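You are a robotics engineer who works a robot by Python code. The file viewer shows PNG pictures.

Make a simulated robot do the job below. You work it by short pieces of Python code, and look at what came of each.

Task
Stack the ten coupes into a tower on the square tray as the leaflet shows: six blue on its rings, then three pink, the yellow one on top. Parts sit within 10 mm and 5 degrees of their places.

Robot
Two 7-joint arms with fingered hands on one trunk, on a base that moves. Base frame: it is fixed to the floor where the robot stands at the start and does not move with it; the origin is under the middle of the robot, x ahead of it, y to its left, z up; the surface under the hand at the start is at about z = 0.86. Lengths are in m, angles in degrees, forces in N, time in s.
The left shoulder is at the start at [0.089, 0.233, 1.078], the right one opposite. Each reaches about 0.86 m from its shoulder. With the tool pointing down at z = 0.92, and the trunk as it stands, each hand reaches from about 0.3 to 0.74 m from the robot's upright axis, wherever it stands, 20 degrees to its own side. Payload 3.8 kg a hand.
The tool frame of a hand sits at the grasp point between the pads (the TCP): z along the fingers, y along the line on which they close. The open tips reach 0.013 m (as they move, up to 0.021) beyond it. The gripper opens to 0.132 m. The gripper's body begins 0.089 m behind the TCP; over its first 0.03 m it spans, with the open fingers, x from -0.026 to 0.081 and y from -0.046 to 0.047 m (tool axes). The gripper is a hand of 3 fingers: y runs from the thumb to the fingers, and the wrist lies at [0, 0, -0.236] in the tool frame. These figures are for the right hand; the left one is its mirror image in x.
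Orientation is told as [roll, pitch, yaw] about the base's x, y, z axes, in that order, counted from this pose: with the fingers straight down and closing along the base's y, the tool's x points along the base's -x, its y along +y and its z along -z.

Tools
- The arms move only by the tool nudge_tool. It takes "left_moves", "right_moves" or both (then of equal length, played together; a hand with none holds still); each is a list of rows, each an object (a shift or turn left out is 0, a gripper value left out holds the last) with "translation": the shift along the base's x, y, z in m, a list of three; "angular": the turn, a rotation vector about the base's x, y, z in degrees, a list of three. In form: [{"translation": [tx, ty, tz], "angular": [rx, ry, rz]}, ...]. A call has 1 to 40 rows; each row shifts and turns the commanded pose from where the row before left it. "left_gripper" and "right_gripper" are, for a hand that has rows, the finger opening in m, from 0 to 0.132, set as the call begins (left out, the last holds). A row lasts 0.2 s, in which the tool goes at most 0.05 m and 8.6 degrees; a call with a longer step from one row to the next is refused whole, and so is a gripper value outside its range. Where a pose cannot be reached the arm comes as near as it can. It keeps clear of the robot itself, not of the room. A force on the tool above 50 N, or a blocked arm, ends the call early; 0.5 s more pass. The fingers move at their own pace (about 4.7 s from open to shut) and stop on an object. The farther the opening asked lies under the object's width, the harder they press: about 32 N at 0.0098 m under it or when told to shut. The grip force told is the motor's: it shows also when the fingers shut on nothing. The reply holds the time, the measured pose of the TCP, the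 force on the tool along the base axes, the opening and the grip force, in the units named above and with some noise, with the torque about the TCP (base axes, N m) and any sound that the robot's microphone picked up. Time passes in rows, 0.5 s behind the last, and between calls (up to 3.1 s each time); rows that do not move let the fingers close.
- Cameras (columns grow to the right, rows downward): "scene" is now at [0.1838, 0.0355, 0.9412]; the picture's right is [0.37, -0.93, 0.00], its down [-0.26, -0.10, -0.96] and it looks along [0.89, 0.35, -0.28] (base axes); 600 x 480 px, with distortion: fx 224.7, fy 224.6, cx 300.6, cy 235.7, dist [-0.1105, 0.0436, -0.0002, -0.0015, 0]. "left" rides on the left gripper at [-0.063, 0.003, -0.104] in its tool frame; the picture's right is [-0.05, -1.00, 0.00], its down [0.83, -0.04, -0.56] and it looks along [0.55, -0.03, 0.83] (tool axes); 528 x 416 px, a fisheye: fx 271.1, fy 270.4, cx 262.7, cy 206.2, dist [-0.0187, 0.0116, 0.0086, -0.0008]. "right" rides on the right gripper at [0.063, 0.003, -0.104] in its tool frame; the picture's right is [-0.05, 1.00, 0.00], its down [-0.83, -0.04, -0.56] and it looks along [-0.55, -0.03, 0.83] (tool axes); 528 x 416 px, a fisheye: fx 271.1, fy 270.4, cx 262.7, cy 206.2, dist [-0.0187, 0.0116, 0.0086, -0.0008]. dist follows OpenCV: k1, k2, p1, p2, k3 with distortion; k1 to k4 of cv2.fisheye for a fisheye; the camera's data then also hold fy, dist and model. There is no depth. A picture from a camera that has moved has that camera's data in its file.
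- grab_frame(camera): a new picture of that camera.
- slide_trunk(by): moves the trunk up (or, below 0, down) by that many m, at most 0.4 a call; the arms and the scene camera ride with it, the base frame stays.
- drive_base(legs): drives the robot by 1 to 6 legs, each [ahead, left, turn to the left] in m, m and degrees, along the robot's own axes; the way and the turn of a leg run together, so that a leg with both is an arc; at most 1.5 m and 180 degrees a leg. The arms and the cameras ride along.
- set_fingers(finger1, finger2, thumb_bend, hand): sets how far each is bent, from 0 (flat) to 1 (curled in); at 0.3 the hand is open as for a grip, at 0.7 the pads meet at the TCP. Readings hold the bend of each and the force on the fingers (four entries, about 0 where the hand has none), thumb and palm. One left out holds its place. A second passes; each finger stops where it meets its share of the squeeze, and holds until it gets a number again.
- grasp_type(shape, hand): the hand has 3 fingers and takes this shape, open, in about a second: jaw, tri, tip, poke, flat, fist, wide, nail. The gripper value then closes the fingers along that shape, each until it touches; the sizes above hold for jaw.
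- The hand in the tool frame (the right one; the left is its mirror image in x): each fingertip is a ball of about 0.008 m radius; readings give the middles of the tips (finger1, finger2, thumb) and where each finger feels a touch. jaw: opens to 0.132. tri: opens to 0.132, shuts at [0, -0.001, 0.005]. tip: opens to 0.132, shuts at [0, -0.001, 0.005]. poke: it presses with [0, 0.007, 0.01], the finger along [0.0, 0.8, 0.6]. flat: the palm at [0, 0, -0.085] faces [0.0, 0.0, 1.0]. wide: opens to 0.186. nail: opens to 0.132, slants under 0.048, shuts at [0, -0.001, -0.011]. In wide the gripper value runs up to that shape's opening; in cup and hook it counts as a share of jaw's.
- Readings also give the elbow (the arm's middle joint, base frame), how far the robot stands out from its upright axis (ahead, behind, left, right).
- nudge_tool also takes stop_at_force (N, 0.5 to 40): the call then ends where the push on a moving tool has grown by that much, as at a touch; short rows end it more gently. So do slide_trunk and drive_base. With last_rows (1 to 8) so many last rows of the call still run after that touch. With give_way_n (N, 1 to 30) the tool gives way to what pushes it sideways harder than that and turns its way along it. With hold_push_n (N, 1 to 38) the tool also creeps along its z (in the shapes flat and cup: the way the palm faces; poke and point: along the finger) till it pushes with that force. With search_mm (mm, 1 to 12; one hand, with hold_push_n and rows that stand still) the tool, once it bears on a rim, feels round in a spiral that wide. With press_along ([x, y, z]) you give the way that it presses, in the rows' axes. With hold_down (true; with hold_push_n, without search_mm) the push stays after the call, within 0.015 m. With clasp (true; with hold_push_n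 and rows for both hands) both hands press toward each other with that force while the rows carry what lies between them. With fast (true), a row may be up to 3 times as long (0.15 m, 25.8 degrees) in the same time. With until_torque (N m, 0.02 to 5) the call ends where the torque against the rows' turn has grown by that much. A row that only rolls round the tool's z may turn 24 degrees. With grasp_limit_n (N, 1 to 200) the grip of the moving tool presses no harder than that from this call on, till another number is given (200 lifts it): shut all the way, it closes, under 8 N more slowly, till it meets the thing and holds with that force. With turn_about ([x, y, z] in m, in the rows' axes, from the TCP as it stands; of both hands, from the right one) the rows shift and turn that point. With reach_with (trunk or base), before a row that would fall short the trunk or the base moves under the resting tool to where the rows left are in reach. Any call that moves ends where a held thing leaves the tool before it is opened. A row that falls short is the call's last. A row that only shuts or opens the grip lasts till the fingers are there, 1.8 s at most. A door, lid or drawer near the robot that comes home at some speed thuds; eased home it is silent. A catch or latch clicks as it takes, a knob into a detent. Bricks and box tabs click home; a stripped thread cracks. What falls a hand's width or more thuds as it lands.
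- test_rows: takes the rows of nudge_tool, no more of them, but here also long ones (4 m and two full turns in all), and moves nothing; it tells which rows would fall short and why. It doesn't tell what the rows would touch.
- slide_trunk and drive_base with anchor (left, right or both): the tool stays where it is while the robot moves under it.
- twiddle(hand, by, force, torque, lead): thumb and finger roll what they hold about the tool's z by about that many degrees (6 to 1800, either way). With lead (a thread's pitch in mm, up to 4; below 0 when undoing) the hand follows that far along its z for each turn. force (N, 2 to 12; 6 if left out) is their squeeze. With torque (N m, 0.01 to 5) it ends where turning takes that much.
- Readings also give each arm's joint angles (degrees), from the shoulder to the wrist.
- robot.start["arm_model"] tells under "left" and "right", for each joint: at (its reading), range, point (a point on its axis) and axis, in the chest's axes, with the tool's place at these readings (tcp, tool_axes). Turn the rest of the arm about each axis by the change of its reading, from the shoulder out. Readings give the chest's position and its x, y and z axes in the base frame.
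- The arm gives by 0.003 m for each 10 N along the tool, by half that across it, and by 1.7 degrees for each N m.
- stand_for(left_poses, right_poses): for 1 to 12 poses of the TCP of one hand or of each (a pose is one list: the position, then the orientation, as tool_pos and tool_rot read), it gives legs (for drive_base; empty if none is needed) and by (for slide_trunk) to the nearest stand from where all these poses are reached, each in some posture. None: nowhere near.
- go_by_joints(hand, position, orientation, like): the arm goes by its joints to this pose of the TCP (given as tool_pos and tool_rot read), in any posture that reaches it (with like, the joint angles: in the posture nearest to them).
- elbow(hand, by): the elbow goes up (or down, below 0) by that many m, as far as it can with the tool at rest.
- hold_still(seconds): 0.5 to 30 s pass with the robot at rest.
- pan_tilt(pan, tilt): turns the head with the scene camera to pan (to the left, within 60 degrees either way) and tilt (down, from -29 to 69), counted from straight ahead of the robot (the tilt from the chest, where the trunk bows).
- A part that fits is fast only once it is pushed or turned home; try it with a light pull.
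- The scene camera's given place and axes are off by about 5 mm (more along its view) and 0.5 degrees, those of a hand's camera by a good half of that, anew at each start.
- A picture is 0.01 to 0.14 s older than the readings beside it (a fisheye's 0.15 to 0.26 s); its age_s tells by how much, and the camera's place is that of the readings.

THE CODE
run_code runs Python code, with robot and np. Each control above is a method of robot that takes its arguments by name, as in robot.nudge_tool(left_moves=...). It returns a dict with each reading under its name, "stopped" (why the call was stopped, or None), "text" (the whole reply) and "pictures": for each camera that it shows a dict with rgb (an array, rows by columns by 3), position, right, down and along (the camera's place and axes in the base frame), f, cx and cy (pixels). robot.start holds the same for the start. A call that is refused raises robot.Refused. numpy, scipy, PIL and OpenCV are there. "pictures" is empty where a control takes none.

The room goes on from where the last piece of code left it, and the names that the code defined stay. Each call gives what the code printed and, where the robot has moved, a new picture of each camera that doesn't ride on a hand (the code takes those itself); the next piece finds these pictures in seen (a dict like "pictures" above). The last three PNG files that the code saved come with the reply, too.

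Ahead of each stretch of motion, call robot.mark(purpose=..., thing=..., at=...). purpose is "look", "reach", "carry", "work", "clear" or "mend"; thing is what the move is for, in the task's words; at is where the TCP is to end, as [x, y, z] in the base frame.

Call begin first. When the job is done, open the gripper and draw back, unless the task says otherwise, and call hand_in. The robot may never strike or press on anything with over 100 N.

Request:
begin()

```text
The code runs in /workdir/runs/start0.
t: 0.0
left_tool_pos: [0.3027, 0.2165, 1.1031]
left_tool_rot: [-0.1, 0.0, 0.0]
left_force: [0.1, 0.6, -0.4]
left_wrist_torque: [-0.03, -0.01, 0.0]
left_gripper_width: 0.1318
left_grasp_force: 0.0
left_shape: jaw
left_bend: [0.3, 0.3, 0.3]
left_finger forces: [0.0, 0.0, 0.0, 0.1, 0.1, 0.0]
left_fingertips: [[-0.0119, 0.0746, 0.0048], [0.0123, 0.074, 0.0048], [-0.0004, -0.075, 0.0041]]
left_joint angles: [126.1, 82.8, -40.9, 125.2, -43.3, 115.2, -2.4]
left_elbow: [0.2731, 0.4781, 1.1945]
right_tool_pos: [0.3556, -0.11, 1.1798]
right_tool_rot: [0.1, 0.0, -0.1]
right_force: [-0.8, -0.2, 0.9]
right_wrist_torque: [-0.01, -0.02, -0.03]
right_gripper_width: 0.1318
right_grasp_force: 0.0
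right_shape: jaw
right_bend: [0.3, 0.3, 0.3]
right_finger forces: [0.1, 0.0, 0.0, 0.0, 0.0, 0.1]
right_fingertips: [[0.0115, 0.0738, 0.0045], [-0.0118, 0.0746, 0.0048], [0.0001, -0.0753, 0.0039]]
right_joint angles: [148.9, 62.4, -62.5, 100.1, 132.8, -115.2, -4.4]
right_elbow: [0.3143, -0.369, 1.2706]
trunk travel left (down, up): [-0.368, 0.113]
robot x, y, heading: [0.0027, -0.002, 0.1]
stands out: [0.406, 0.28, 0.547, 0.439]
chest position: [0.0427, -0.0008, 1.0673]
chest axes: [[0.8874, 0.0, -0.4609], [0.0, 1.0, 0.0], [0.4609, 0.0, 0.8874]]
head pan, tilt: [21.5, 16.4]
at 0 s; pictures: scene
```

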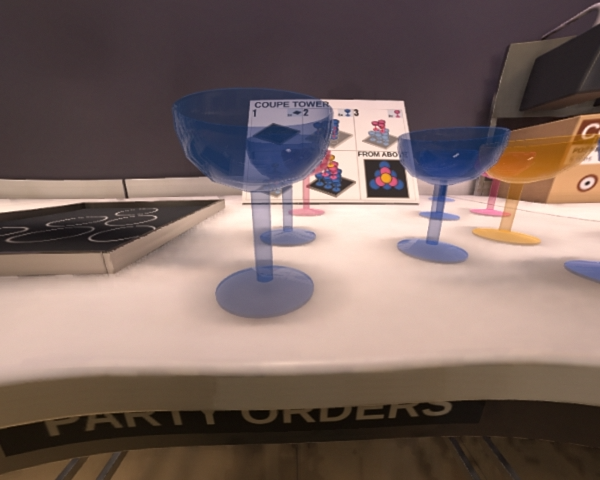

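```python
import cv2, json
from PIL import Image
print(robot.start.keys())
for k,v in robot.start.items():
    if k not in('pictures','text'): print(k, v)
def save(p,name,scale=2):
    im=Image.fromarray(p['rgb']); im=im.resize((im.width*scale,im.height*scale),Image.LANCZOS); im.save(name)
P={}
for c in ['scene','left','right']:
    r=robot.grab_frame(camera=c)
    p=r['pictures'][c]; P[c+'0']=p
    print({k:v for k,v in p.items() if k!='rgb'})
    save(p,c+'.png')
```

```text
dict_keys(['stopped', 'text', 't', 'left_tool_pos', 'left_tool_rot', 'left_force', 'left_wrist_torque', 'left_gripper_width', 'left_grasp_force', 'left_shape', 'left_bend', 'left_finger forces', 'left_fingertips', 'left_joint angles', 'left_elbow', 'right_tool_pos', 'right_tool_rot', 'right_force', 'right_wrist_torque', 'right_gripper_width', 'right_grasp_force', 'right_shape', 'right_bend', 'right_finger forces', 'right_fingertips', 'right_joint angles', 'right_elbow', 'trunk travel left (down, up)', 'robot x, y, heading', 'stands out', 'chest position', 'chest axes', 'head pan, tilt', 'pictures', 'arm_model'])
stopped None
t 0.0
left_tool_pos [0.3027, 0.2165, 1.1031]
left_tool_rot [-0.1, 0.0, 0.0]
left_force [0.1, 0.6, -0.4]
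left_wrist_torque [-0.03, -0.01, 0.0]
left_gripper_width 0.1318
left_grasp_force 0.0
left_shape jaw
left_bend [0.3, 0.3, 0.3]
left_finger forces [0.0, 0.0, 0.0, 0.1, 0.1, 0.0]
left_fingertips [[-0.0119, 0.0746, 0.0048], [0.0123, 0.074, 0.0048], [-0.0004, -0.075, 0.0041]]
left_joint angles [126.1, 82.8, -40.9, 125.2, -43.3, 115.2, -2.4]
left_elbow [0.2731, 0.4781, 1.1945]
right_tool_pos [0.3556, -0.11, 1.1798]
right_tool_rot [0.1, 0.0, -0.1]
right_force [-0.8, -0.2, 0.9]
right_wrist_torque [-0.01, -0.02, -0.03]
right_gripper_width 0.1318
right_grasp_force 0.0
right_shape jaw
right_bend [0.3, 0.3, 0.3]
right_finger forces [0.1, 0.0, 0.0, 0.0, 0.0, 0.1]
right_fingertips [[0.0115, 0.0738, 0.0045], [-0.0118, 0.0746, 0.0048], [0.0001, -0.0753, 0.0039]]
right_joint angles [148.9, 62.4, -62.5, 100.1, 132.8, -115.2, -4.4]
right_elbow [0.3143, -0.369, 1.2706]
trunk travel left (down, up) [-0.368, 0.113]
robot x, y, heading [0.0027, -0.002, 0.1]
stands out [0.406, 0.28, 0.547, 0.439]
chest position [0.0427, -0.0008, 1.0673]
chest axes [[0.8874, 0.0, -0.4609], [0.0, 1.0, 0.0], [0.4609, 0.0, 0.8874]]
head pan, tilt [21.5, 16.4]
arm_model {'left': {'at': [126.08, 82.82, -40.9, 125.25, -43.34, 115.16, -2.39], 'range': [[-66.0, 170.0], [-23.0, 147.0], [-147.0, 147.0], [2.0, 144.0], [-164.0, 164.0], [-115.0, 115.0], [-172.0, 172.0]], 'point': [[0.02, 0.1739, 0.0], [0.0365, 0.2333, 0.031], [0.0687, 0.3106, 0.0795], [0.1451, 0.4747, 0.2174], [0.1383, 0.3987, 0.2816], [0.1054, 0.2158, 0.3618], [0.1308, 0.2157, 0.3129]], 'axis': [[0.0, -0.9553, -0.2955], [-0.5889, -0.2388, 0.7721], [-0.3335, -0.7984, -0.5013], [0.942, -0.2615, -0.2103], [0.1624, 0.9037, -0.3961], [0.8866, 0.0425, 0.4605], [-0.461, 0.0014, 0.8874]], 'slides': [False, False, False, False, False, False, False], 'tcp': [0.2144,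 0.2154, 0.152], 'tool_axes': [[-0.8874, -0.0008, -0.461], [-0.0001, 1.0, -0.0016], [0.461, -0.0014, -0.8874]]}, 'right': {'at': [148.9, 62.37, -62.49, 100.09, 132.77, -115.17, -4.44], 'range': [[-66.0, 170.0], [-23.0, 147.0], [-147.0, 147.0], [2.0, 144.0], [-164.0, 164.0], [-115.0, 115.0], [-172.0, 172.0]], 'point': [[0.02, -0.1739, 0.0], [0.0305, -0.2317, 0.0362], [0.0658, -0.28, 0.1122], [0.1458, -0.3682, 0.3061], [0.1434, -0.2926, 0.3711], [0.1164, -0.1102, 0.4544], [0.1418, -0.1101, 0.4056]], 'axis': [[0.0, -0.9553, 0.2955], [0.8562, -0.1527, -0.4935], [0.3641, -0.4993, 0.7862], [-0.9287, -0.2586, 0.2659], [-0.1332, 0.9016, 0.4115], [0.8847, -0.079, 0.4594], [0.461, 0.0015, -0.8874]], 'slides': [False, False, False, False, False, False, False], 'tcp': [0.2254, -0.1098, 0.2447], 'tool_axes': [[-0.8874, 0.0016, -0.461], [0.0008, 1.0, 0.0021], [0.461, 0.0015, -0.8874]]}}
{'position': array([0.1838, 0.0355, 0.9412]), 'right': array([ 0.3673, -0.9301,  0.    ]), 'down': array([-0.2623, -0.1036, -0.9594]), 'along': array([ 0.8924,  0.3524, -0.282 ]), 'f': 224.7, 'cx': 300.6, 'cy': 235.7, 'fy': 224.6, 'dist': array([-0.1105,  0.0436, -0.0002, -0.0015,  0.    ]), 'model': 'radial', 'age_s': 0.063}
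{'position': array([0.3654, 0.2196, 1.2072]), 'right': array([ 5.220e-02, -9.986e-01, -6.000e-04]), 'down': array([-0.8307, -0.0438,  0.5551]), 'along': array([-0.5543, -0.0285, -0.8318]), 'f': 271.1, 'cx': 262.7, 'cy': 206.2, 'fy': 270.4, 'dist': array([-0.0187,  0.0116,  0.0086, -0.0008]), 'model': 'fisheye', 'age_s': 0.162}
{'position': array([ 0.2913, -0.1068,  1.2836]), 'right': array([0.0532, 0.9986, 0.0016]), 'down': array([ 0.8304, -0.0451,  0.5553]), 'along': array([ 0.5545, -0.0282, -0.8316]), 'f': 271.1, 'cx': 262.7, 'cy': 206.2, 'fy': 270.4, 'dist': array([-0.0187,  0.0116,  0.0086, -0.0008]), 'model': 'fisheye', 'age_s': 0.208}
at 0 s; pictures: scene.png, left.png, right.png
```

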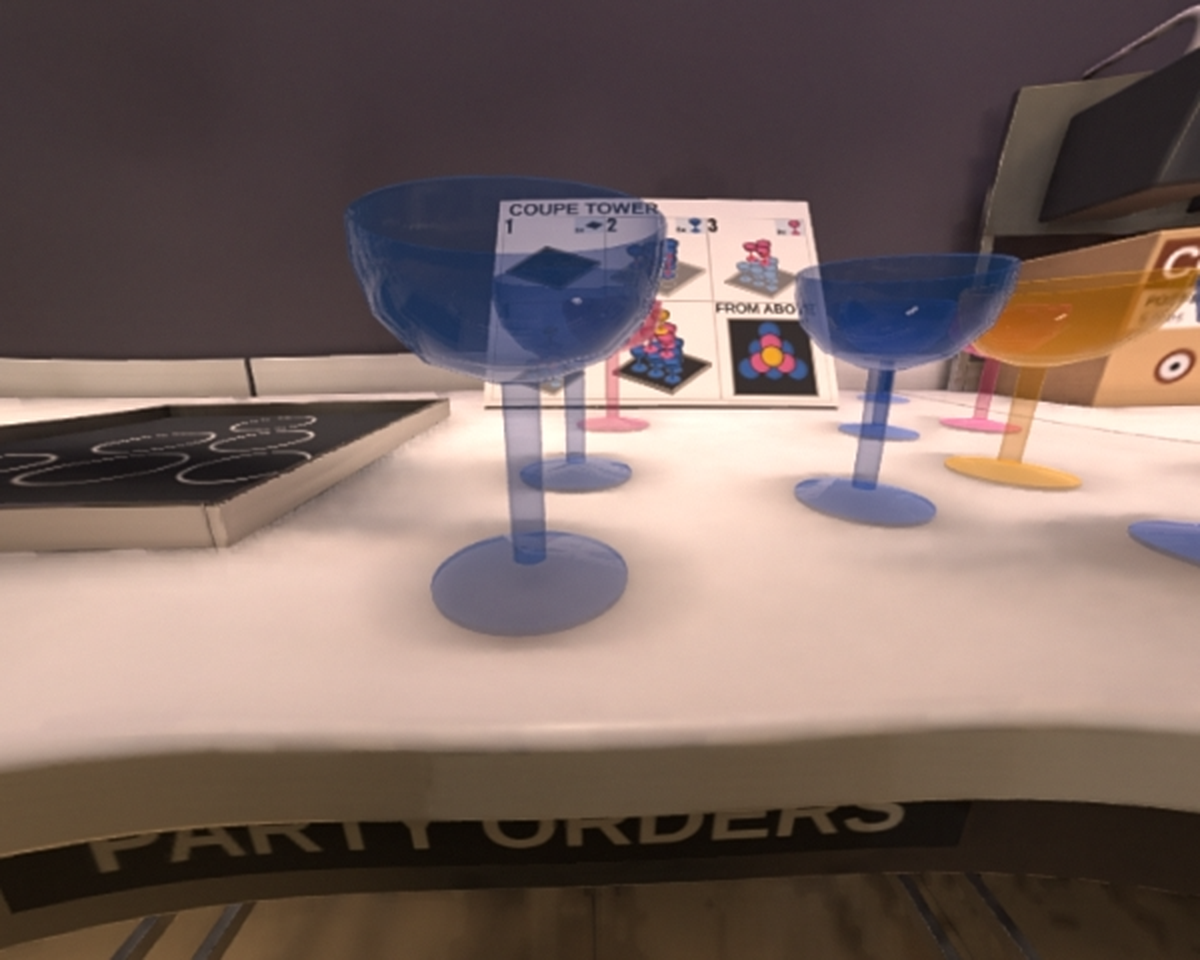

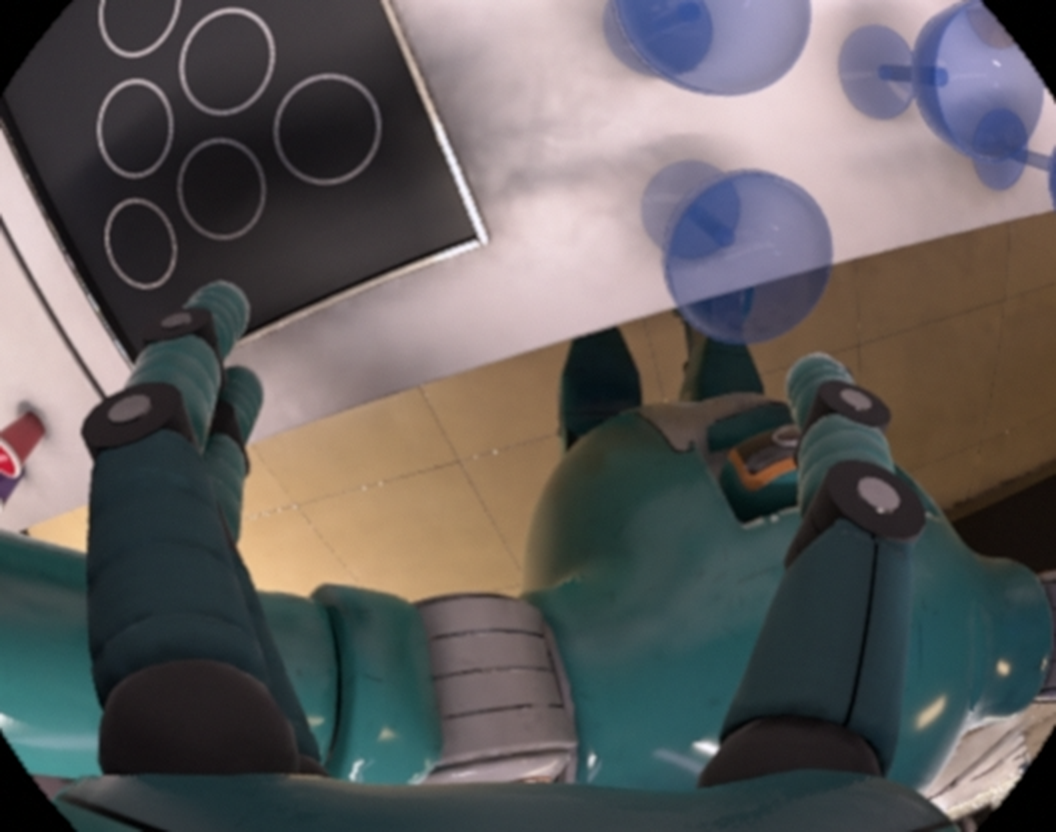

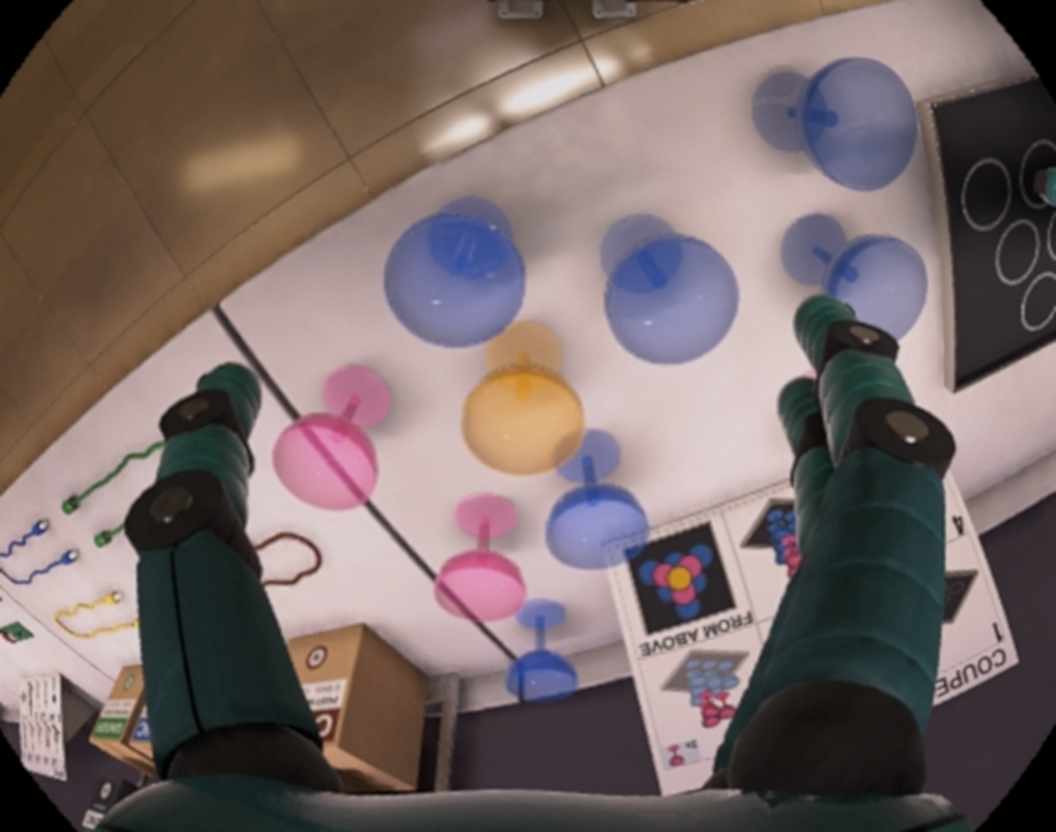

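```python
def Rm(p):
    R=np.array([p['right'],p['down'],p['along']],float)
    u,s,vt=np.linalg.svd(R); return u@vt
def Km(p): return np.array([[p['f'],0,p['cx']],[0,p['fy'],p['cy']],[0,0,1.]])
def proj(p,X):
    X=np.atleast_2d(np.array(X,float)); C=(X-p['position'])@Rm(p).T
    d=p['dist']
    if p['model']=='fisheye':
        r=np.hypot(C[:,0],C[:,1])+1e-12; th=np.arctan2(r,C[:,2])
        td=th*(1+d[0]*th**2+d[1]*th**4+d[2]*th**6+d[3]*th**8)
        x=C[:,0]/r*td;y=C[:,1]/r*td
    else:
        z=np.maximum(C[:,2],1e-3)
        a=C[:,0]/z;b=C[:,1]/z;r2=a*a+b*b
        k=1+d[0]*r2+d[1]*r2**2+d[4]*r2**3
        x=a*k+2*d[2]*a*b+d[3]*(r2+2*a*a); y=b*k+d[2]*(r2+2*b*b)+2*d[3]*a*b
    return np.stack([x*p['f']+p['cx'],y*p['fy']+p['cy']],1)
def ray(p,uv):
    uv=np.atleast_2d(np.array(uv,float))
    if p['model']=='fisheye':
        x=(uv[:,0]-p['cx'])/p['f'];y=(uv[:,1]-p['cy'])/p['fy'];td=np.hypot(x,y)+1e-12;th=td.copy();d=p['dist']
        for i in range(30): th=td/(1+d[0]*th**2+d[1]*th**4+d[2]*th**6+d[3]*th**8)
        C=np.stack([x/td*np.sin(th),y/td*np.sin(th),np.cos(th)],1)
    else:
        n=cv2.undistortPointsIter(uv.reshape(-1,1,2),Km(p),np.array(p['dist']),None,None,(cv2.TERM_CRITERIA_COUNT|cv2.TERM_CRITERIA_EPS,100,1e-8)).reshape(-1,2)
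        C=np.c_[n,np.ones(len(n))];C/=np.linalg.norm(C,axis=1)[:,None]
    return C@Rm(p)
def onz(p,uv,z):
    r=ray(p,uv); t=(z-p['position'][2])/r[:,2]; return p['position']+r*t[:,None]
def tri(obs):
    A=np.zeros((3,3));b=np.zeros(3);L=[]
    for p,uv in obs:
        r=ray(p,uv)[0];M=np.eye(3)-np.outer(r,r);A+=M;b+=M@p['position'];L.append((M,p['position']))
    X=np.linalg.solve(A,b);return X,[np.linalg.norm(M@(X-o)) for M,o in L]
def ortho(p,z,x0,x1,y0,y1,res=0.001,grid=0.05):
    xs=np.arange(x1,x0,-res);ys=np.arange(y1,y0,-res)
    YY,XX=np.meshgrid(ys,xs)
    uv=proj(p,np.stack([XX.ravel(),YY.ravel(),np.full(XX.size,z)],1)).astype(np.float32)
    im=cv2.remap(p['rgb'],uv[:,0].reshape(XX.shape),uv[:,1].reshape(XX.shape),cv2.INTER_CUBIC)
    if grid:
        for x in np.arange(np.ceil(x0/grid)*grid,x1,grid):
            r=int(round((x1-x)/res)); cv2.line(im,(0,r),(8,r),(0,255,0),1);cv2.putText(im,'%.2f'%x,(10,r+4),0,0.4,(0,255,0),1)
            for y in np.arange(np.ceil(y0/grid)*grid,y1,grid):
                c=int(round((y1-y)/res)); cv2.circle(im,(c,r),1,(0,255,0),-1)
        for y in np.arange(np.ceil(y0/grid)*grid,y1,grid):
            c=int(round((y1-y)/res)); cv2.putText(im,'%.2f'%y,(c-16,12),0,0.4,(0,255,0),1)
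    return im
np.set_printoptions(precision=4,suppress=True)
Image.fromarray(ortho(P['left0'],0.86,0.1,0.95,-0.5,0.7)).save('a.png')
Image.fromarray(ortho(P['right0'],0.86,0.1,0.95,-0.5,0.7)).save('b.png')
Image.fromarray(P['scene0']['rgb'][85:215,230:430]).resize((1200,780),Image.LANCZOS).save('c.png')
S,L,Rr=P['scene0'],P['left0'],P['right0']
print(tri([(S,(264.5,289)),(L,(345,105)),(Rr,(394,55))]))
print(tri([(S,(432,249)),(L,(439,36)),(Rr,(320,126))]))
```

```text
(array([0.2981, 0.1062, 0.8621]), [np.float64(0.002875601770271938), np.float64(0.003318039717454979), np.float64(0.004780245765845588)])
(array([ 0.4237, -0.0159,  0.8644]), [np.float64(0.004024391558216114), np.float64(0.0021704913172501572), np.float64(0.0054978080939033615)])
at 0 s; pictures: a.png, b.png, c.png
```

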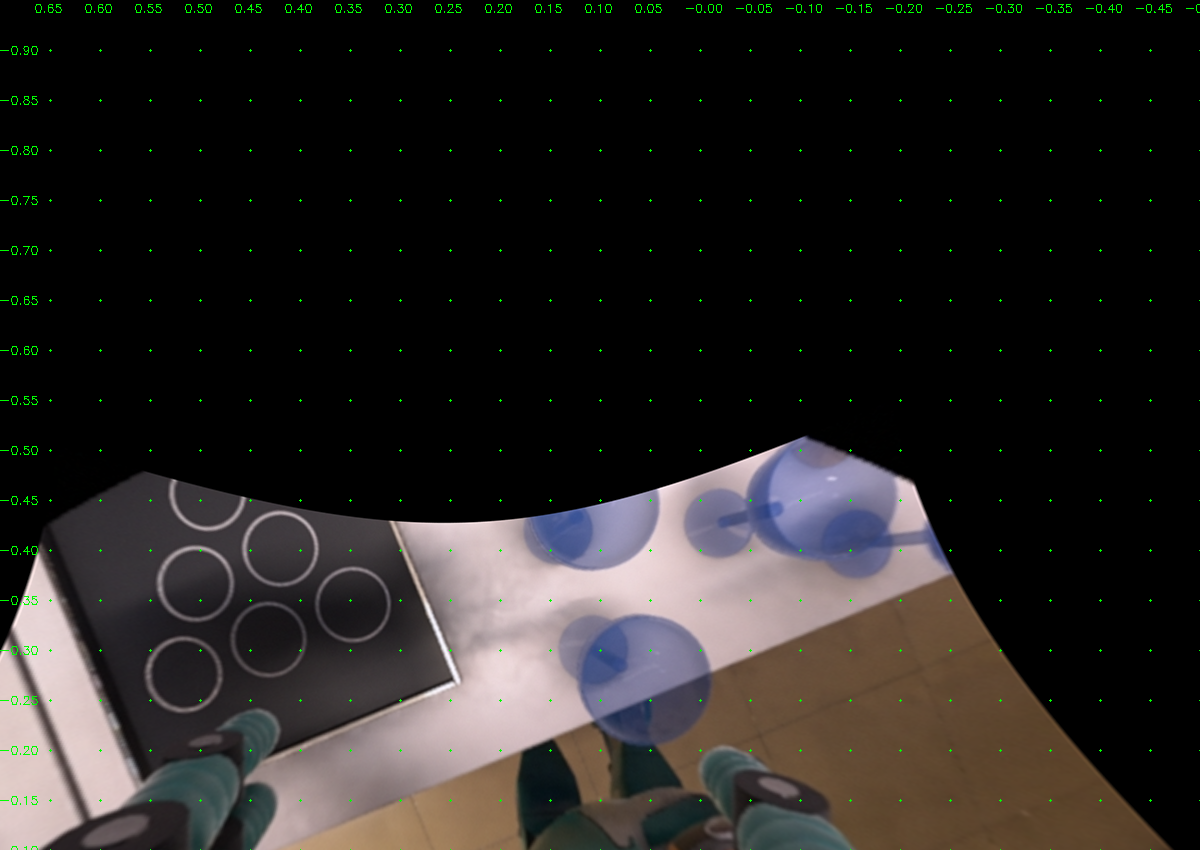

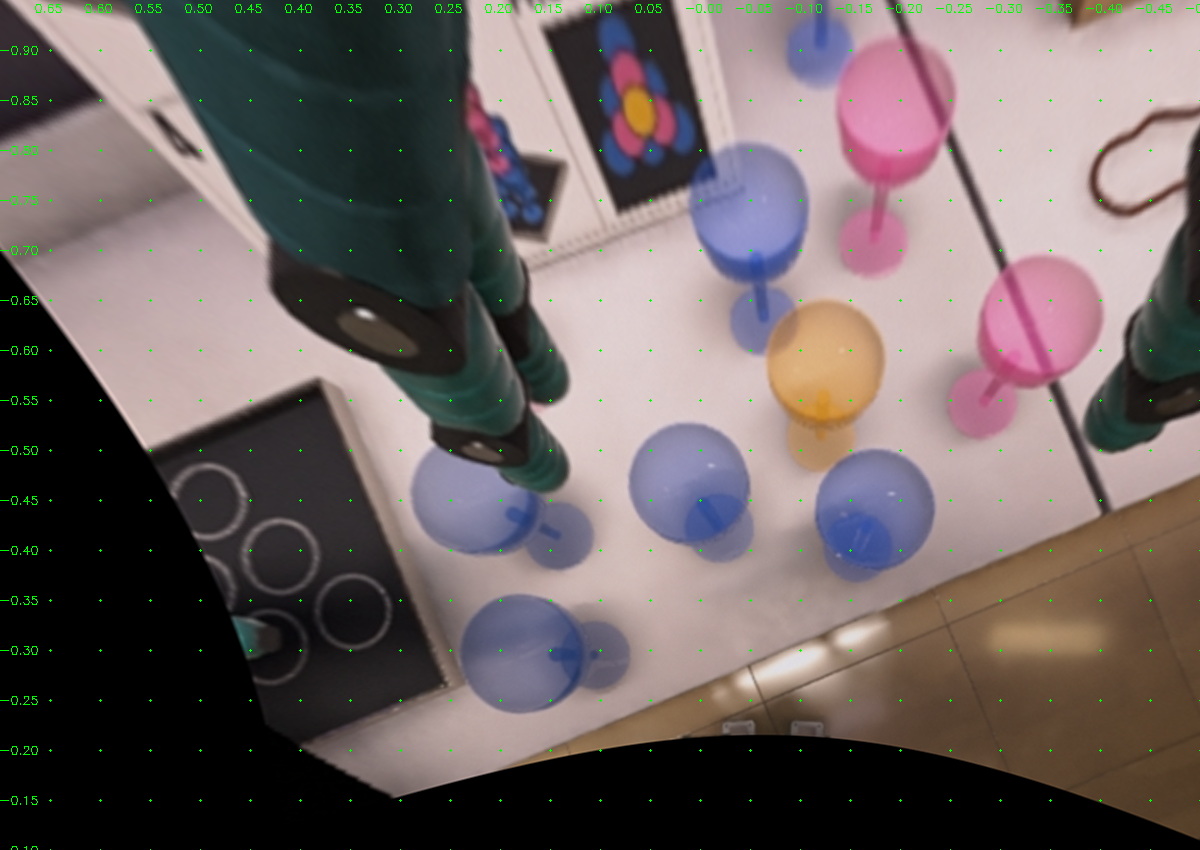

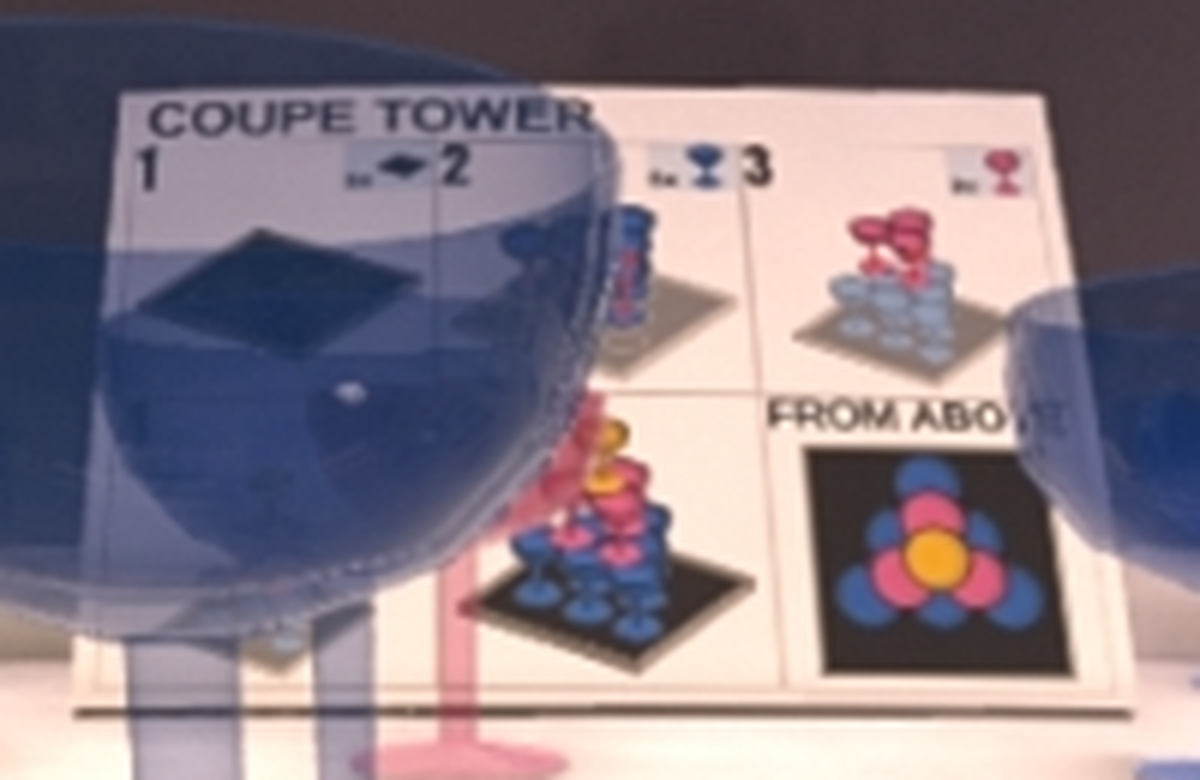

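```python
def grab(c,n=4):
    ims=[];ps=[]
    for i in range(n):
        r=robot.grab_frame(camera=c);p=r['pictures'][c];ims.append(p['rgb'].astype(float));ps.append(p)
    q=dict(ps[-1]);q['rgb']=np.clip(np.mean(ims,0)+.5,0,255).astype(np.uint8)
    for k in('position','right','down','along'): q[k]=np.mean([a[k] for a in ps],0)
    q['cam']=c;q['spread']=np.std([a['position'] for a in ps],0);q['r']={k:v for k,v in r.items() if k!='pictures'}
    return q
S=grab('scene',6);L=grab('left',6);Rr=grab('right',6)
print(S['r']);print(S['spread'],L['spread'],Rr['spread'],L['position'],Rr['position'])
def side(p,c,half=0.07,z0=0.84,z1=1.0,res=0.00016):
    c=np.array(c[:2],float);d=c-p['position'][:2];d/=np.linalg.norm(d);e=np.array([d[1],-d[0]])
    us=np.arange(-half,half,res);zs=np.arange(z1,z0,-res);U,Z=np.meshgrid(us,zs)
    X=np.stack([c[0]+e[0]*U.ravel(),c[1]+e[1]*U.ravel(),Z.ravel()],1)
    uv=proj(p,X).astype(np.float32)
    im=cv2.remap(p['rgb'],uv[:,0].reshape(U.shape),uv[:,1].reshape(U.shape),cv2.INTER_CUBIC)
    for z in np.arange(np.ceil(z0*100)/100,z1,0.01):
        r=int(round((z1-z)/res));cv2.putText(im,'%.2f'%z,(2,r+4),0,0.4,(0,255,0),1)
        for u in np.arange(-round(half,2),half,0.01): cv2.circle(im,(int(round((u+half)/res)),r),1,(0,255,0) if abs(u)>1e-4 else (255,0,0),-1)
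    return im
Image.fromarray(side(S,(0.298,0.1025))).save('a.png')
Image.fromarray(side(S,(0.4237,-0.02))).save('b.png')
```

```text
{'stopped': None, 'text': 'taken', 'taken': ''}
[0. 0. 0.] [0. 0. 0.] [0. 0. 0.] [0.3654 0.2196 1.2072] [ 0.2913 -0.1068  1.2836]
at 0 s; pictures: a.png, b.png
```

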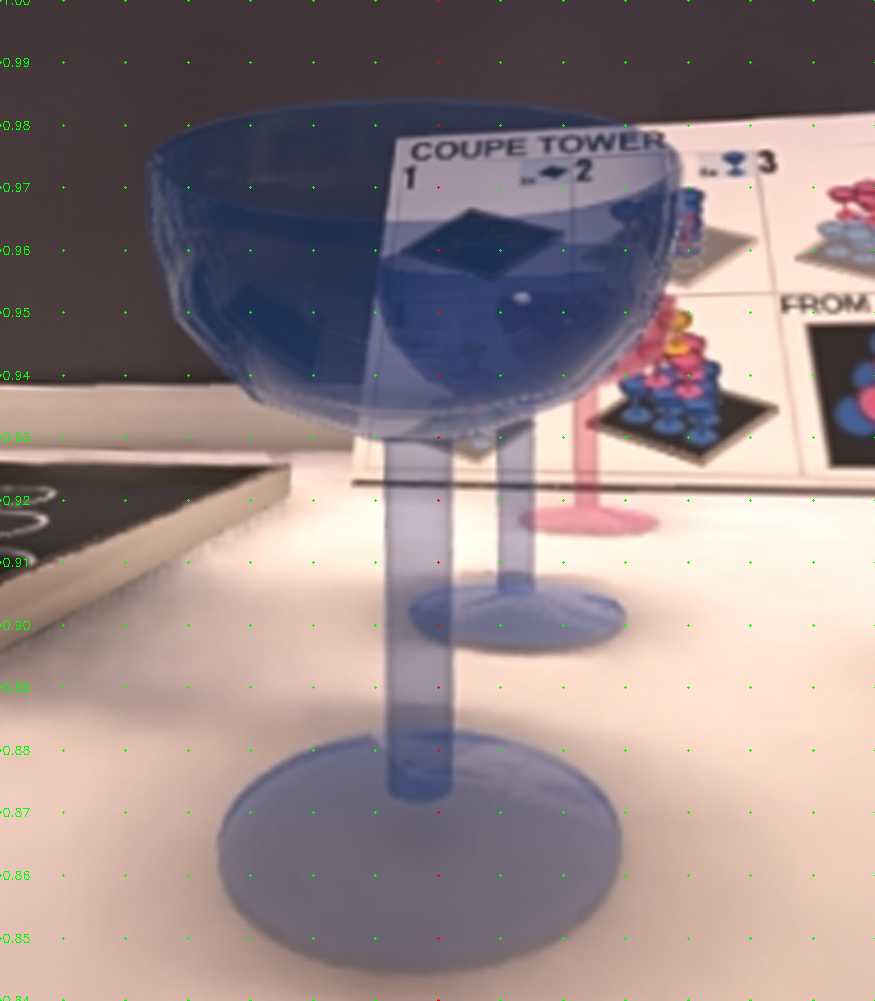

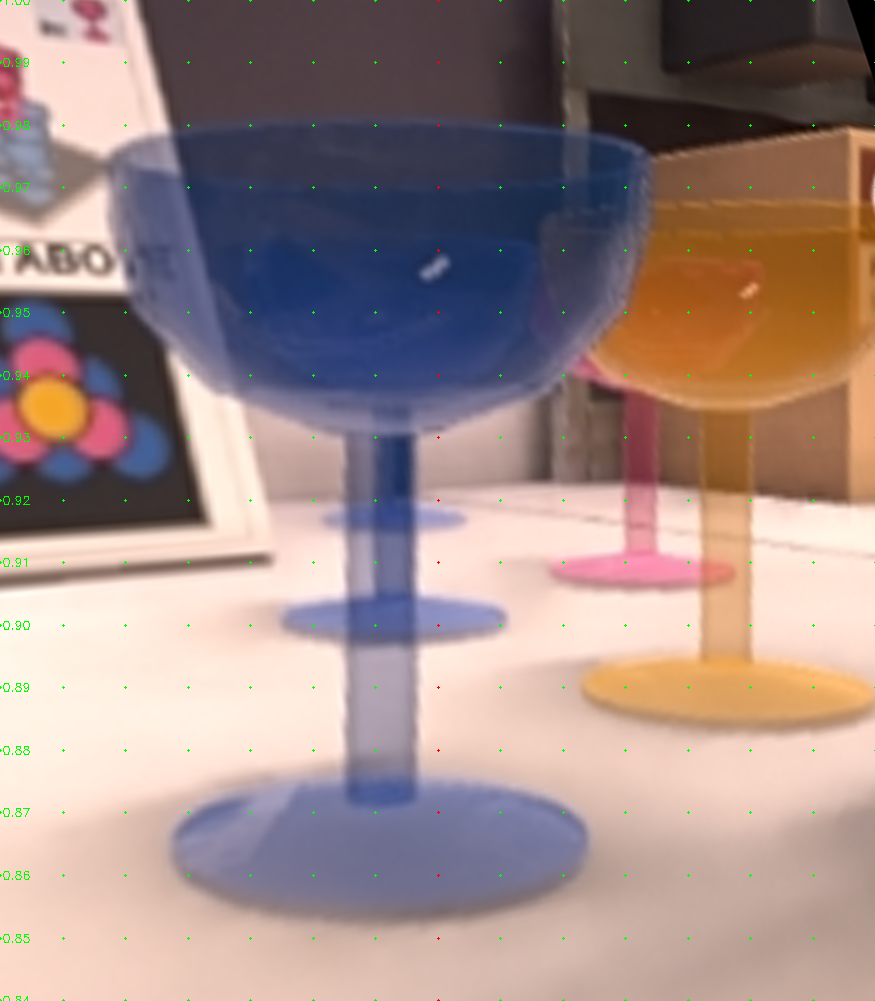

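```python
from scipy.optimize import least_squares
from scipy.ndimage import map_coordinates, gaussian_filter1d, gaussian_filter
from scipy.spatial.transform import Rotation as Rot
def circ(c,R,n=90):
    a=np.linspace(0,2*np.pi,n,endpoint=False);return np.c_[c[0]+R*np.cos(a),c[1]+R*np.sin(a),np.full(n,c[2])]
def signal(p,kind):
    I=p['rgb'].astype(float);r,g,b=I[...,0],I[...,1],I[...,2]
    if kind=='B': return (b-r)/(b+r+20)*200
    if kind=='P': return (r-g)/(r+g+20)*200
    if kind=='Y': return (r-b)/(r+b+20)*200
    return (r+g+b)/3
def edgefit(p,c,R,kind,win=(6,3,2),thr=1.5,n=90,fixR=False):
    sg=signal(p,kind);c=np.array(c,float);h,w=sg.shape
    for W in win:
        X=circ(c,R,n);uv=proj(p,X);t=np.roll(uv,-1,0)-np.roll(uv,1,0);nn=np.c_[t[:,1],-t[:,0]];nn/=np.linalg.norm(nn,axis=1)[:,None]
        if np.mean(np.sum(nn*(uv-uv.mean(0)),1))<0: nn=-nn
        s=np.arange(-W-2,W+2.01,0.25);pts=[]
        for q,m in zip(uv,nn):
            if not(4<q[0]<w-5 and 4<q[1]<h-5):continue
            if p['model']=='fisheye' and np.hypot(q[0]-p['cx'],q[1]-p['cy'])>295: continue
            v=map_coordinates(sg,[q[1]+s*m[1],q[0]+s*m[0]],order=1,mode='nearest')
            g=-gaussian_filter1d(v,3,order=2)*16 if kind=='ring' else -gaussian_filter1d(v,2.5,order=1)*4
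            gi=g[8:-8];k=np.argmax(gi)
            if gi[k]>thr and 0<k<len(gi)-1:
                dd=0.5*(gi[k-1]-gi[k+1])/(gi[k-1]-2*gi[k]+gi[k+1]-1e-9)
                pts.append(q+m*(s[8+k]+dd*.25))
        if len(pts)<12: return None
        pts=np.array(pts);Q=onz(p,pts,c[2])[:,:2];px=np.linalg.norm(c-p['position'])/p['f']
        R0=R
        f=lambda a:np.r_[np.linalg.norm(Q-a[:2],axis=1)-(R0 if fixR else a[2]),1e-3*(a[2]-R0)]
        a=np.r_[c[:2],R]
        for fs in (px*W/2,px*0.5): a=least_squares(f,a,loss='cauchy',f_scale=fs).x
        c[:2]=a[:2];R=R0 if fixR else a[2];e=f(a)[:-1];ok=abs(e)<px*0.9
    return dict(c=c,R=R,pts=pts[ok],n=int(ok.sum()),rms=float(np.std(e[ok])))
def draw(p,fits,name,scale=2,extra=[]):
    im=cv2.resize(p['rgb'],None,fx=scale,fy=scale,interpolation=cv2.INTER_CUBIC)
    for f in fits:
        if f is None: continue
        for q in f['pts']: cv2.circle(im,tuple(int(round(v)) for v in (q+.5)*scale-.5),1,(0,255,0),-1)
    for X in extra:
        for q in proj(p,X):
            if np.all(abs(q)<5000): cv2.circle(im,tuple(int(round(v)) for v in (q+.5)*scale-.5),1,(255,0,0),-1)
    Image.fromarray(im).save(name)
G={'B1':(0.298,0.105),'B2':(0.418,0.141),'B3':(0.424,-0.018),'B4':(0.404,-0.157),'B5':(0.63,-0.063),'B6':(0.90,-0.12),'Y':(0.513,-0.121),'P1':(0.548,-0.283),'P2':(0.708,-0.173)}
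RG=[(0.342,0.347),(0.398,0.42),(0.308,0.431),(0.453,0.492),(0.364,0.504),(0.273,0.517)]
F0={}
for nm,p,ks,rs in(('L',L,['B1','B2','B3'],range(6)),('R',Rr,list(G),[0,1,2,3])):
    for k in ks:
        for part,z,R in(('rim',0.975,0.044),('foot',0.862,0.034)):
            f=edgefit(p,(*G[k],z),R,k[0]);F0[nm,k,part]=f
            if f: print(nm,k,part,f['c'],round(f['R'],4),f['n'],round(f['rms']*1e3,2))
    for j in rs:
        f=edgefit(p,(*RG[j],0.863),0.036,'ring');F0[nm,j,'ring']=f
        if f: print(nm,j,f['c'],round(f['R'],4),f['n'],round(f['rms']*1e3,2))
    draw(p,[f for k,f in F0.items() if k[0]==nm],nm+'.png')
```

```text
L B1 rim [0.3011 0.1091 0.975 ] 0.0437 79 0.36
L B1 foot [0.301  0.1077 0.862 ] 0.0342 87 0.33
L B2 rim [0.419  0.1439 0.975 ] 0.0435 43 0.18
L B2 foot [0.4205 0.1429 0.862 ] 0.0342 52 0.32
L B3 rim [ 0.4258 -0.0133  0.975 ] 0.045 31 0.48
L B3 foot [ 0.4269 -0.0175  0.862 ] 0.034 75 0.25
L 0 [0.346  0.3463 0.863 ] 0.0356 90 0.06
L 1 [0.4014 0.4182 0.863 ] 0.0356 90 0.06
L 2 [0.3115 0.4299 0.863 ] 0.0355 90 0.08
L 3 [0.457  0.4902 0.863 ] 0.0358 44 0.07
L 4 [0.3667 0.5022 0.863 ] 0.0356 90 0.11
L 5 [0.2768 0.5138 0.863 ] 0.0355 90 0.12
R B1 rim [0.2951 0.1014 0.975 ] 0.0438 84 0.58
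R B1 foot [0.2954 0.1045 0.862 ] 0.034 85 0.38
R B2 rim [0.4127 0.1345 0.975 ] 0.0462 49 0.69
R B2 foot [0.4138 0.1405 0.862 ] 0.0335 71 0.39
R B3 rim [ 0.4199 -0.0205  0.975 ] 0.0433 89 0.36
R B3 foot [ 0.4218 -0.0195  0.862 ] 0.034 89 0.39
R B4 rim [ 0.4007 -0.1563  0.975 ] 0.0435 86 0.29
R B4 foot [ 0.4022 -0.157   0.862 ] 0.034 82 0.47
R B5 rim [ 0.6231 -0.0645  0.975 ] 0.0439 54 0.51
R B5 foot [ 0.628  -0.0638  0.862 ] 0.0334 71 0.6
R B6 rim [ 0.8937 -0.1181  0.975 ] 0.0452 33 0.72
R B6 foot [ 0.8973 -0.1194  0.862 ] 0.0332 83 0.82
R Y rim [ 0.5082 -0.1198  0.975 ] 0.0443 80 0.51
R Y foot [ 0.5122 -0.1204  0.862 ] 0.0341 75 0.55
R P1 rim [ 0.5416 -0.2785  0.975 ] 0.0439 61 0.51
R P1 foot [ 0.5452 -0.2807  0.862 ] 0.0342 75 0.45
R P2 rim [ 0.7003 -0.1713  0.975 ] 0.0437 50 0.43
R P2 foot [ 0.7061 -0.1725  0.862 ] 0.0342 90 0.51
R 0 [0.3385 0.3441 0.863 ] 0.0354 90 0.22
R 1 [0.3931 0.4162 0.863 ] 0.0353 90 0.26
R 2 [0.3035 0.4268 0.863 ] 0.0352 53 0.24
R 3 [0.4476 0.4884 0.863 ] 0.0354 54 0.27
at 0 s; pictures: L.png, R.png
```

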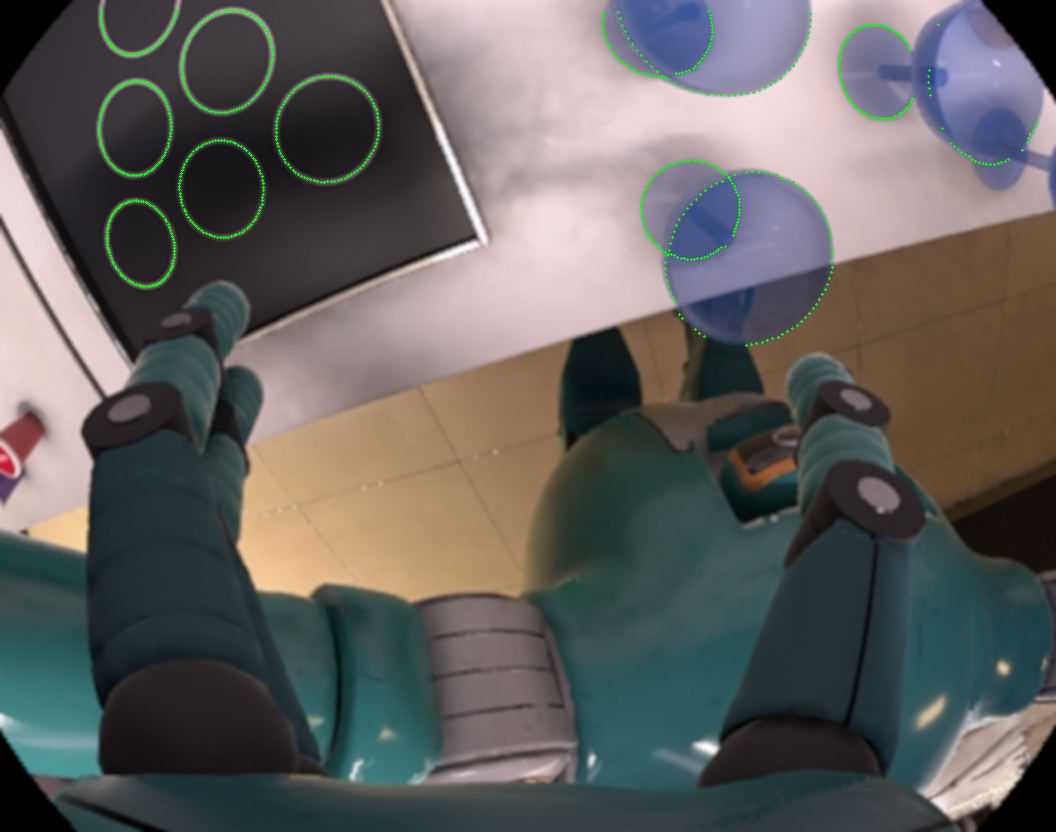

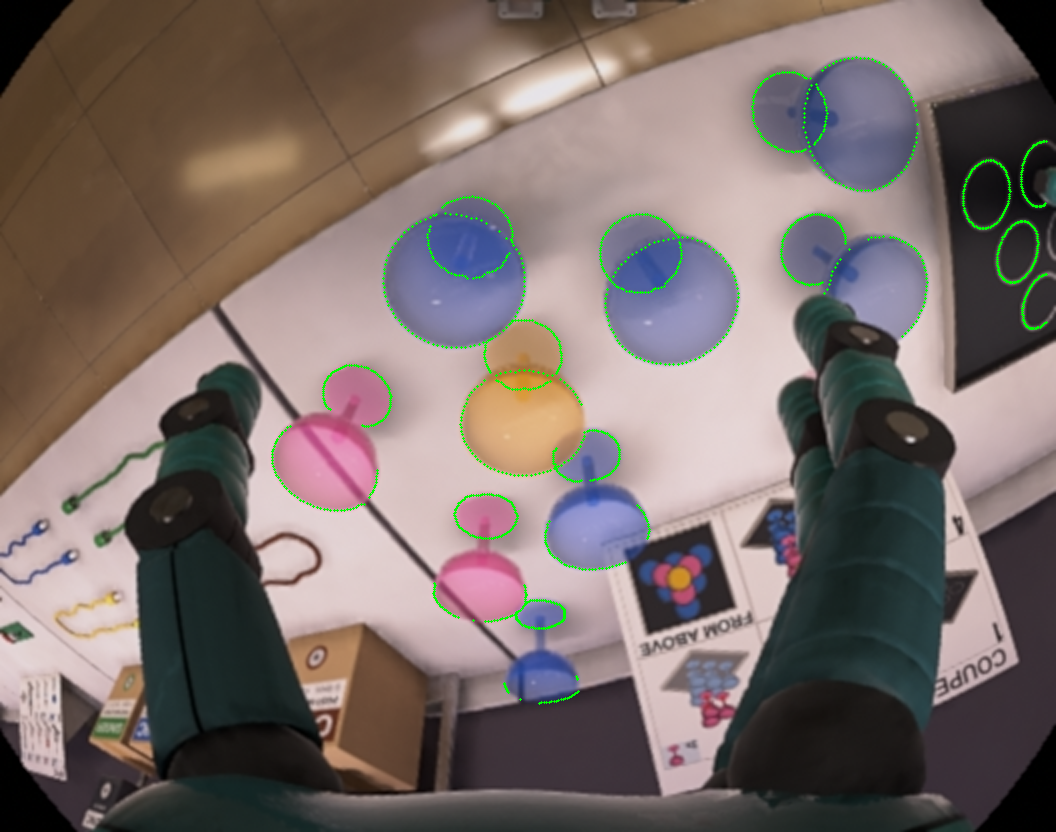

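```python
print('P3',onz(S,[(307,212.3),(288,237.5),(439.5,216),(490,212.5)],0.862))
for nm,a,b in (('leaflet BR',(418,203),(302,272)),('leaflet TL',(250,100),(509,332)),('leaflet BL',(243,203),(478,240)),('box corner',(549,202),(181,312))):
    print(nm,tri([(S,a),(Rr,b)]),onz(S,a,0.86))
print('wall foot',onz(Rr,[(230,339),(300,327),(490,238),(520,225)],0.86))
print('tray',onz(L,[(243,121),(124,168),(196,3),(5,70)],0.875),onz(Rr,[(461,51),(476,196)],0.875))
G['P3']=(0.585,0.18)
for h in('left','right'):
  for k in G:
    r=robot.stand_for(**{h+'_poses':[[*G[k],0.965,0,0,0]]});print(h,k,r['text'])
for j in range(6):
    r=robot.stand_for(left_poses=[[*RG[j],0.965,0,0,0],[*RG[j],1.1,0,0,0]]);print(j,r['text'])
r=robot.stand_for(left_poses=[[0.36,0.45,1.25,0,0,0]]);print(r)
```

```text
P3 [[ 0.5888  0.1821  0.862 ]
 [ 0.4216  0.1459  0.862 ]
 [ 0.6538 -0.0616  0.862 ]
 [ 0.7466 -0.178   0.862 ]]
leaflet BR (array([ 0.7537, -0.0368,  0.8702]), [np.float64(0.004684856320687739), np.float64(0.004684856320687708)]) [[ 0.85   -0.0438  0.86  ]]
leaflet TL (array([0.7528, 0.4064, 1.129 ]), [np.float64(0.0010452183933608243), np.float64(0.0010452183933609934)]) [[-0.0614 -0.1248  0.86  ]]
leaflet BL (array([0.717 , 0.4408, 0.859 ]), [np.float64(0.01688811234711024), np.float64(0.016888112347110396)]) [[0.6648 0.3853 0.86  ]]
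box corner (array([ 0.9127, -0.3637,  0.8726]), [np.float64(0.005190678041570633), np.float64(0.00519067804157069)]) [[ 1.0606 -0.4378  0.86  ]]
wall foot [[ 1.0847 -0.2542  0.86  ]
 [ 1.0179 -0.0323  0.86  ]
 [ 0.7172  0.5162  0.86  ]
 [ 0.6833  0.644   0.86  ]]
tray [[0.2715 0.2397 0.875 ]
 [0.2014 0.4171 0.875 ]
 [0.4221 0.2998 0.875 ]
 [0.3837 0.6321 0.875 ]] [[0.2662 0.2308 0.875 ]
 [0.5622 0.3625 0.875 ]]
left B1 legs: []
by: 0.0
left B2 legs: []
by: 0.0
left B3 legs: []
by: 0.0
left B4 legs: [[0.0, 0.0, -15.0]]
by: 0.0
left B5 legs: [[0.075, -0.075, 0.0], [0.0, 0.0, -15.0]]
by: 0.0
left B6 legs: [[0.15, -0.225, 0.0], [0.0, 0.0, -60.0]]
by: 0.0
left Y legs: [[0.075, -0.075, 0.0]]
by: 0.0
left P1 legs: [[0.075, -0.225, 0.0]]
by: 0.0
left P2 legs: [[0.15, -0.15, 0.0], [0.0, 0.0, -15.0]]
by: 0.0
left P3 legs: [[0.075, 0.0, 0.0]]
by: 0.0
right B1 legs: []
by: 0.0
right B2 legs: [[0.0, 0.075, 0.0]]
by: 0.0
right B3 legs: []
by: 0.0
right B4 legs: []
by: 0.0
right B5 legs: [[0.075, 0.0, 0.0], [0.0, 0.0, 15.0]]
by: 0.0
right B6 legs: [[0.15, -0.15, 0.0], [0.0, 0.0, 60.0]]
by: 0.0
right Y legs: []
by: 0.0
right P1 legs: []
by: 0.0
right P2 legs: [[0.075, 0.0, 0.0], [0.0, 0.0, 15.0]]
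by: 0.0
right P3 legs: [[0.075, 0.0, 0.0], [0.0, 0.0, 30.0]]
by: 0.0
0 legs: []
by: 0.0
1 legs: []
by: 0.0
2 legs: []
by: 0.0
3 legs: [[0.075, 0.0, 0.0]]
by: 0.0
4 legs: []
by: 0.0
5 legs: []
by: 0.0
{'stopped': None, 'text': 'legs: []\nby: 0.1', 'legs': [], 'by': 0.1, 'pictures': {}}
at 0 s; pictures: scene
```

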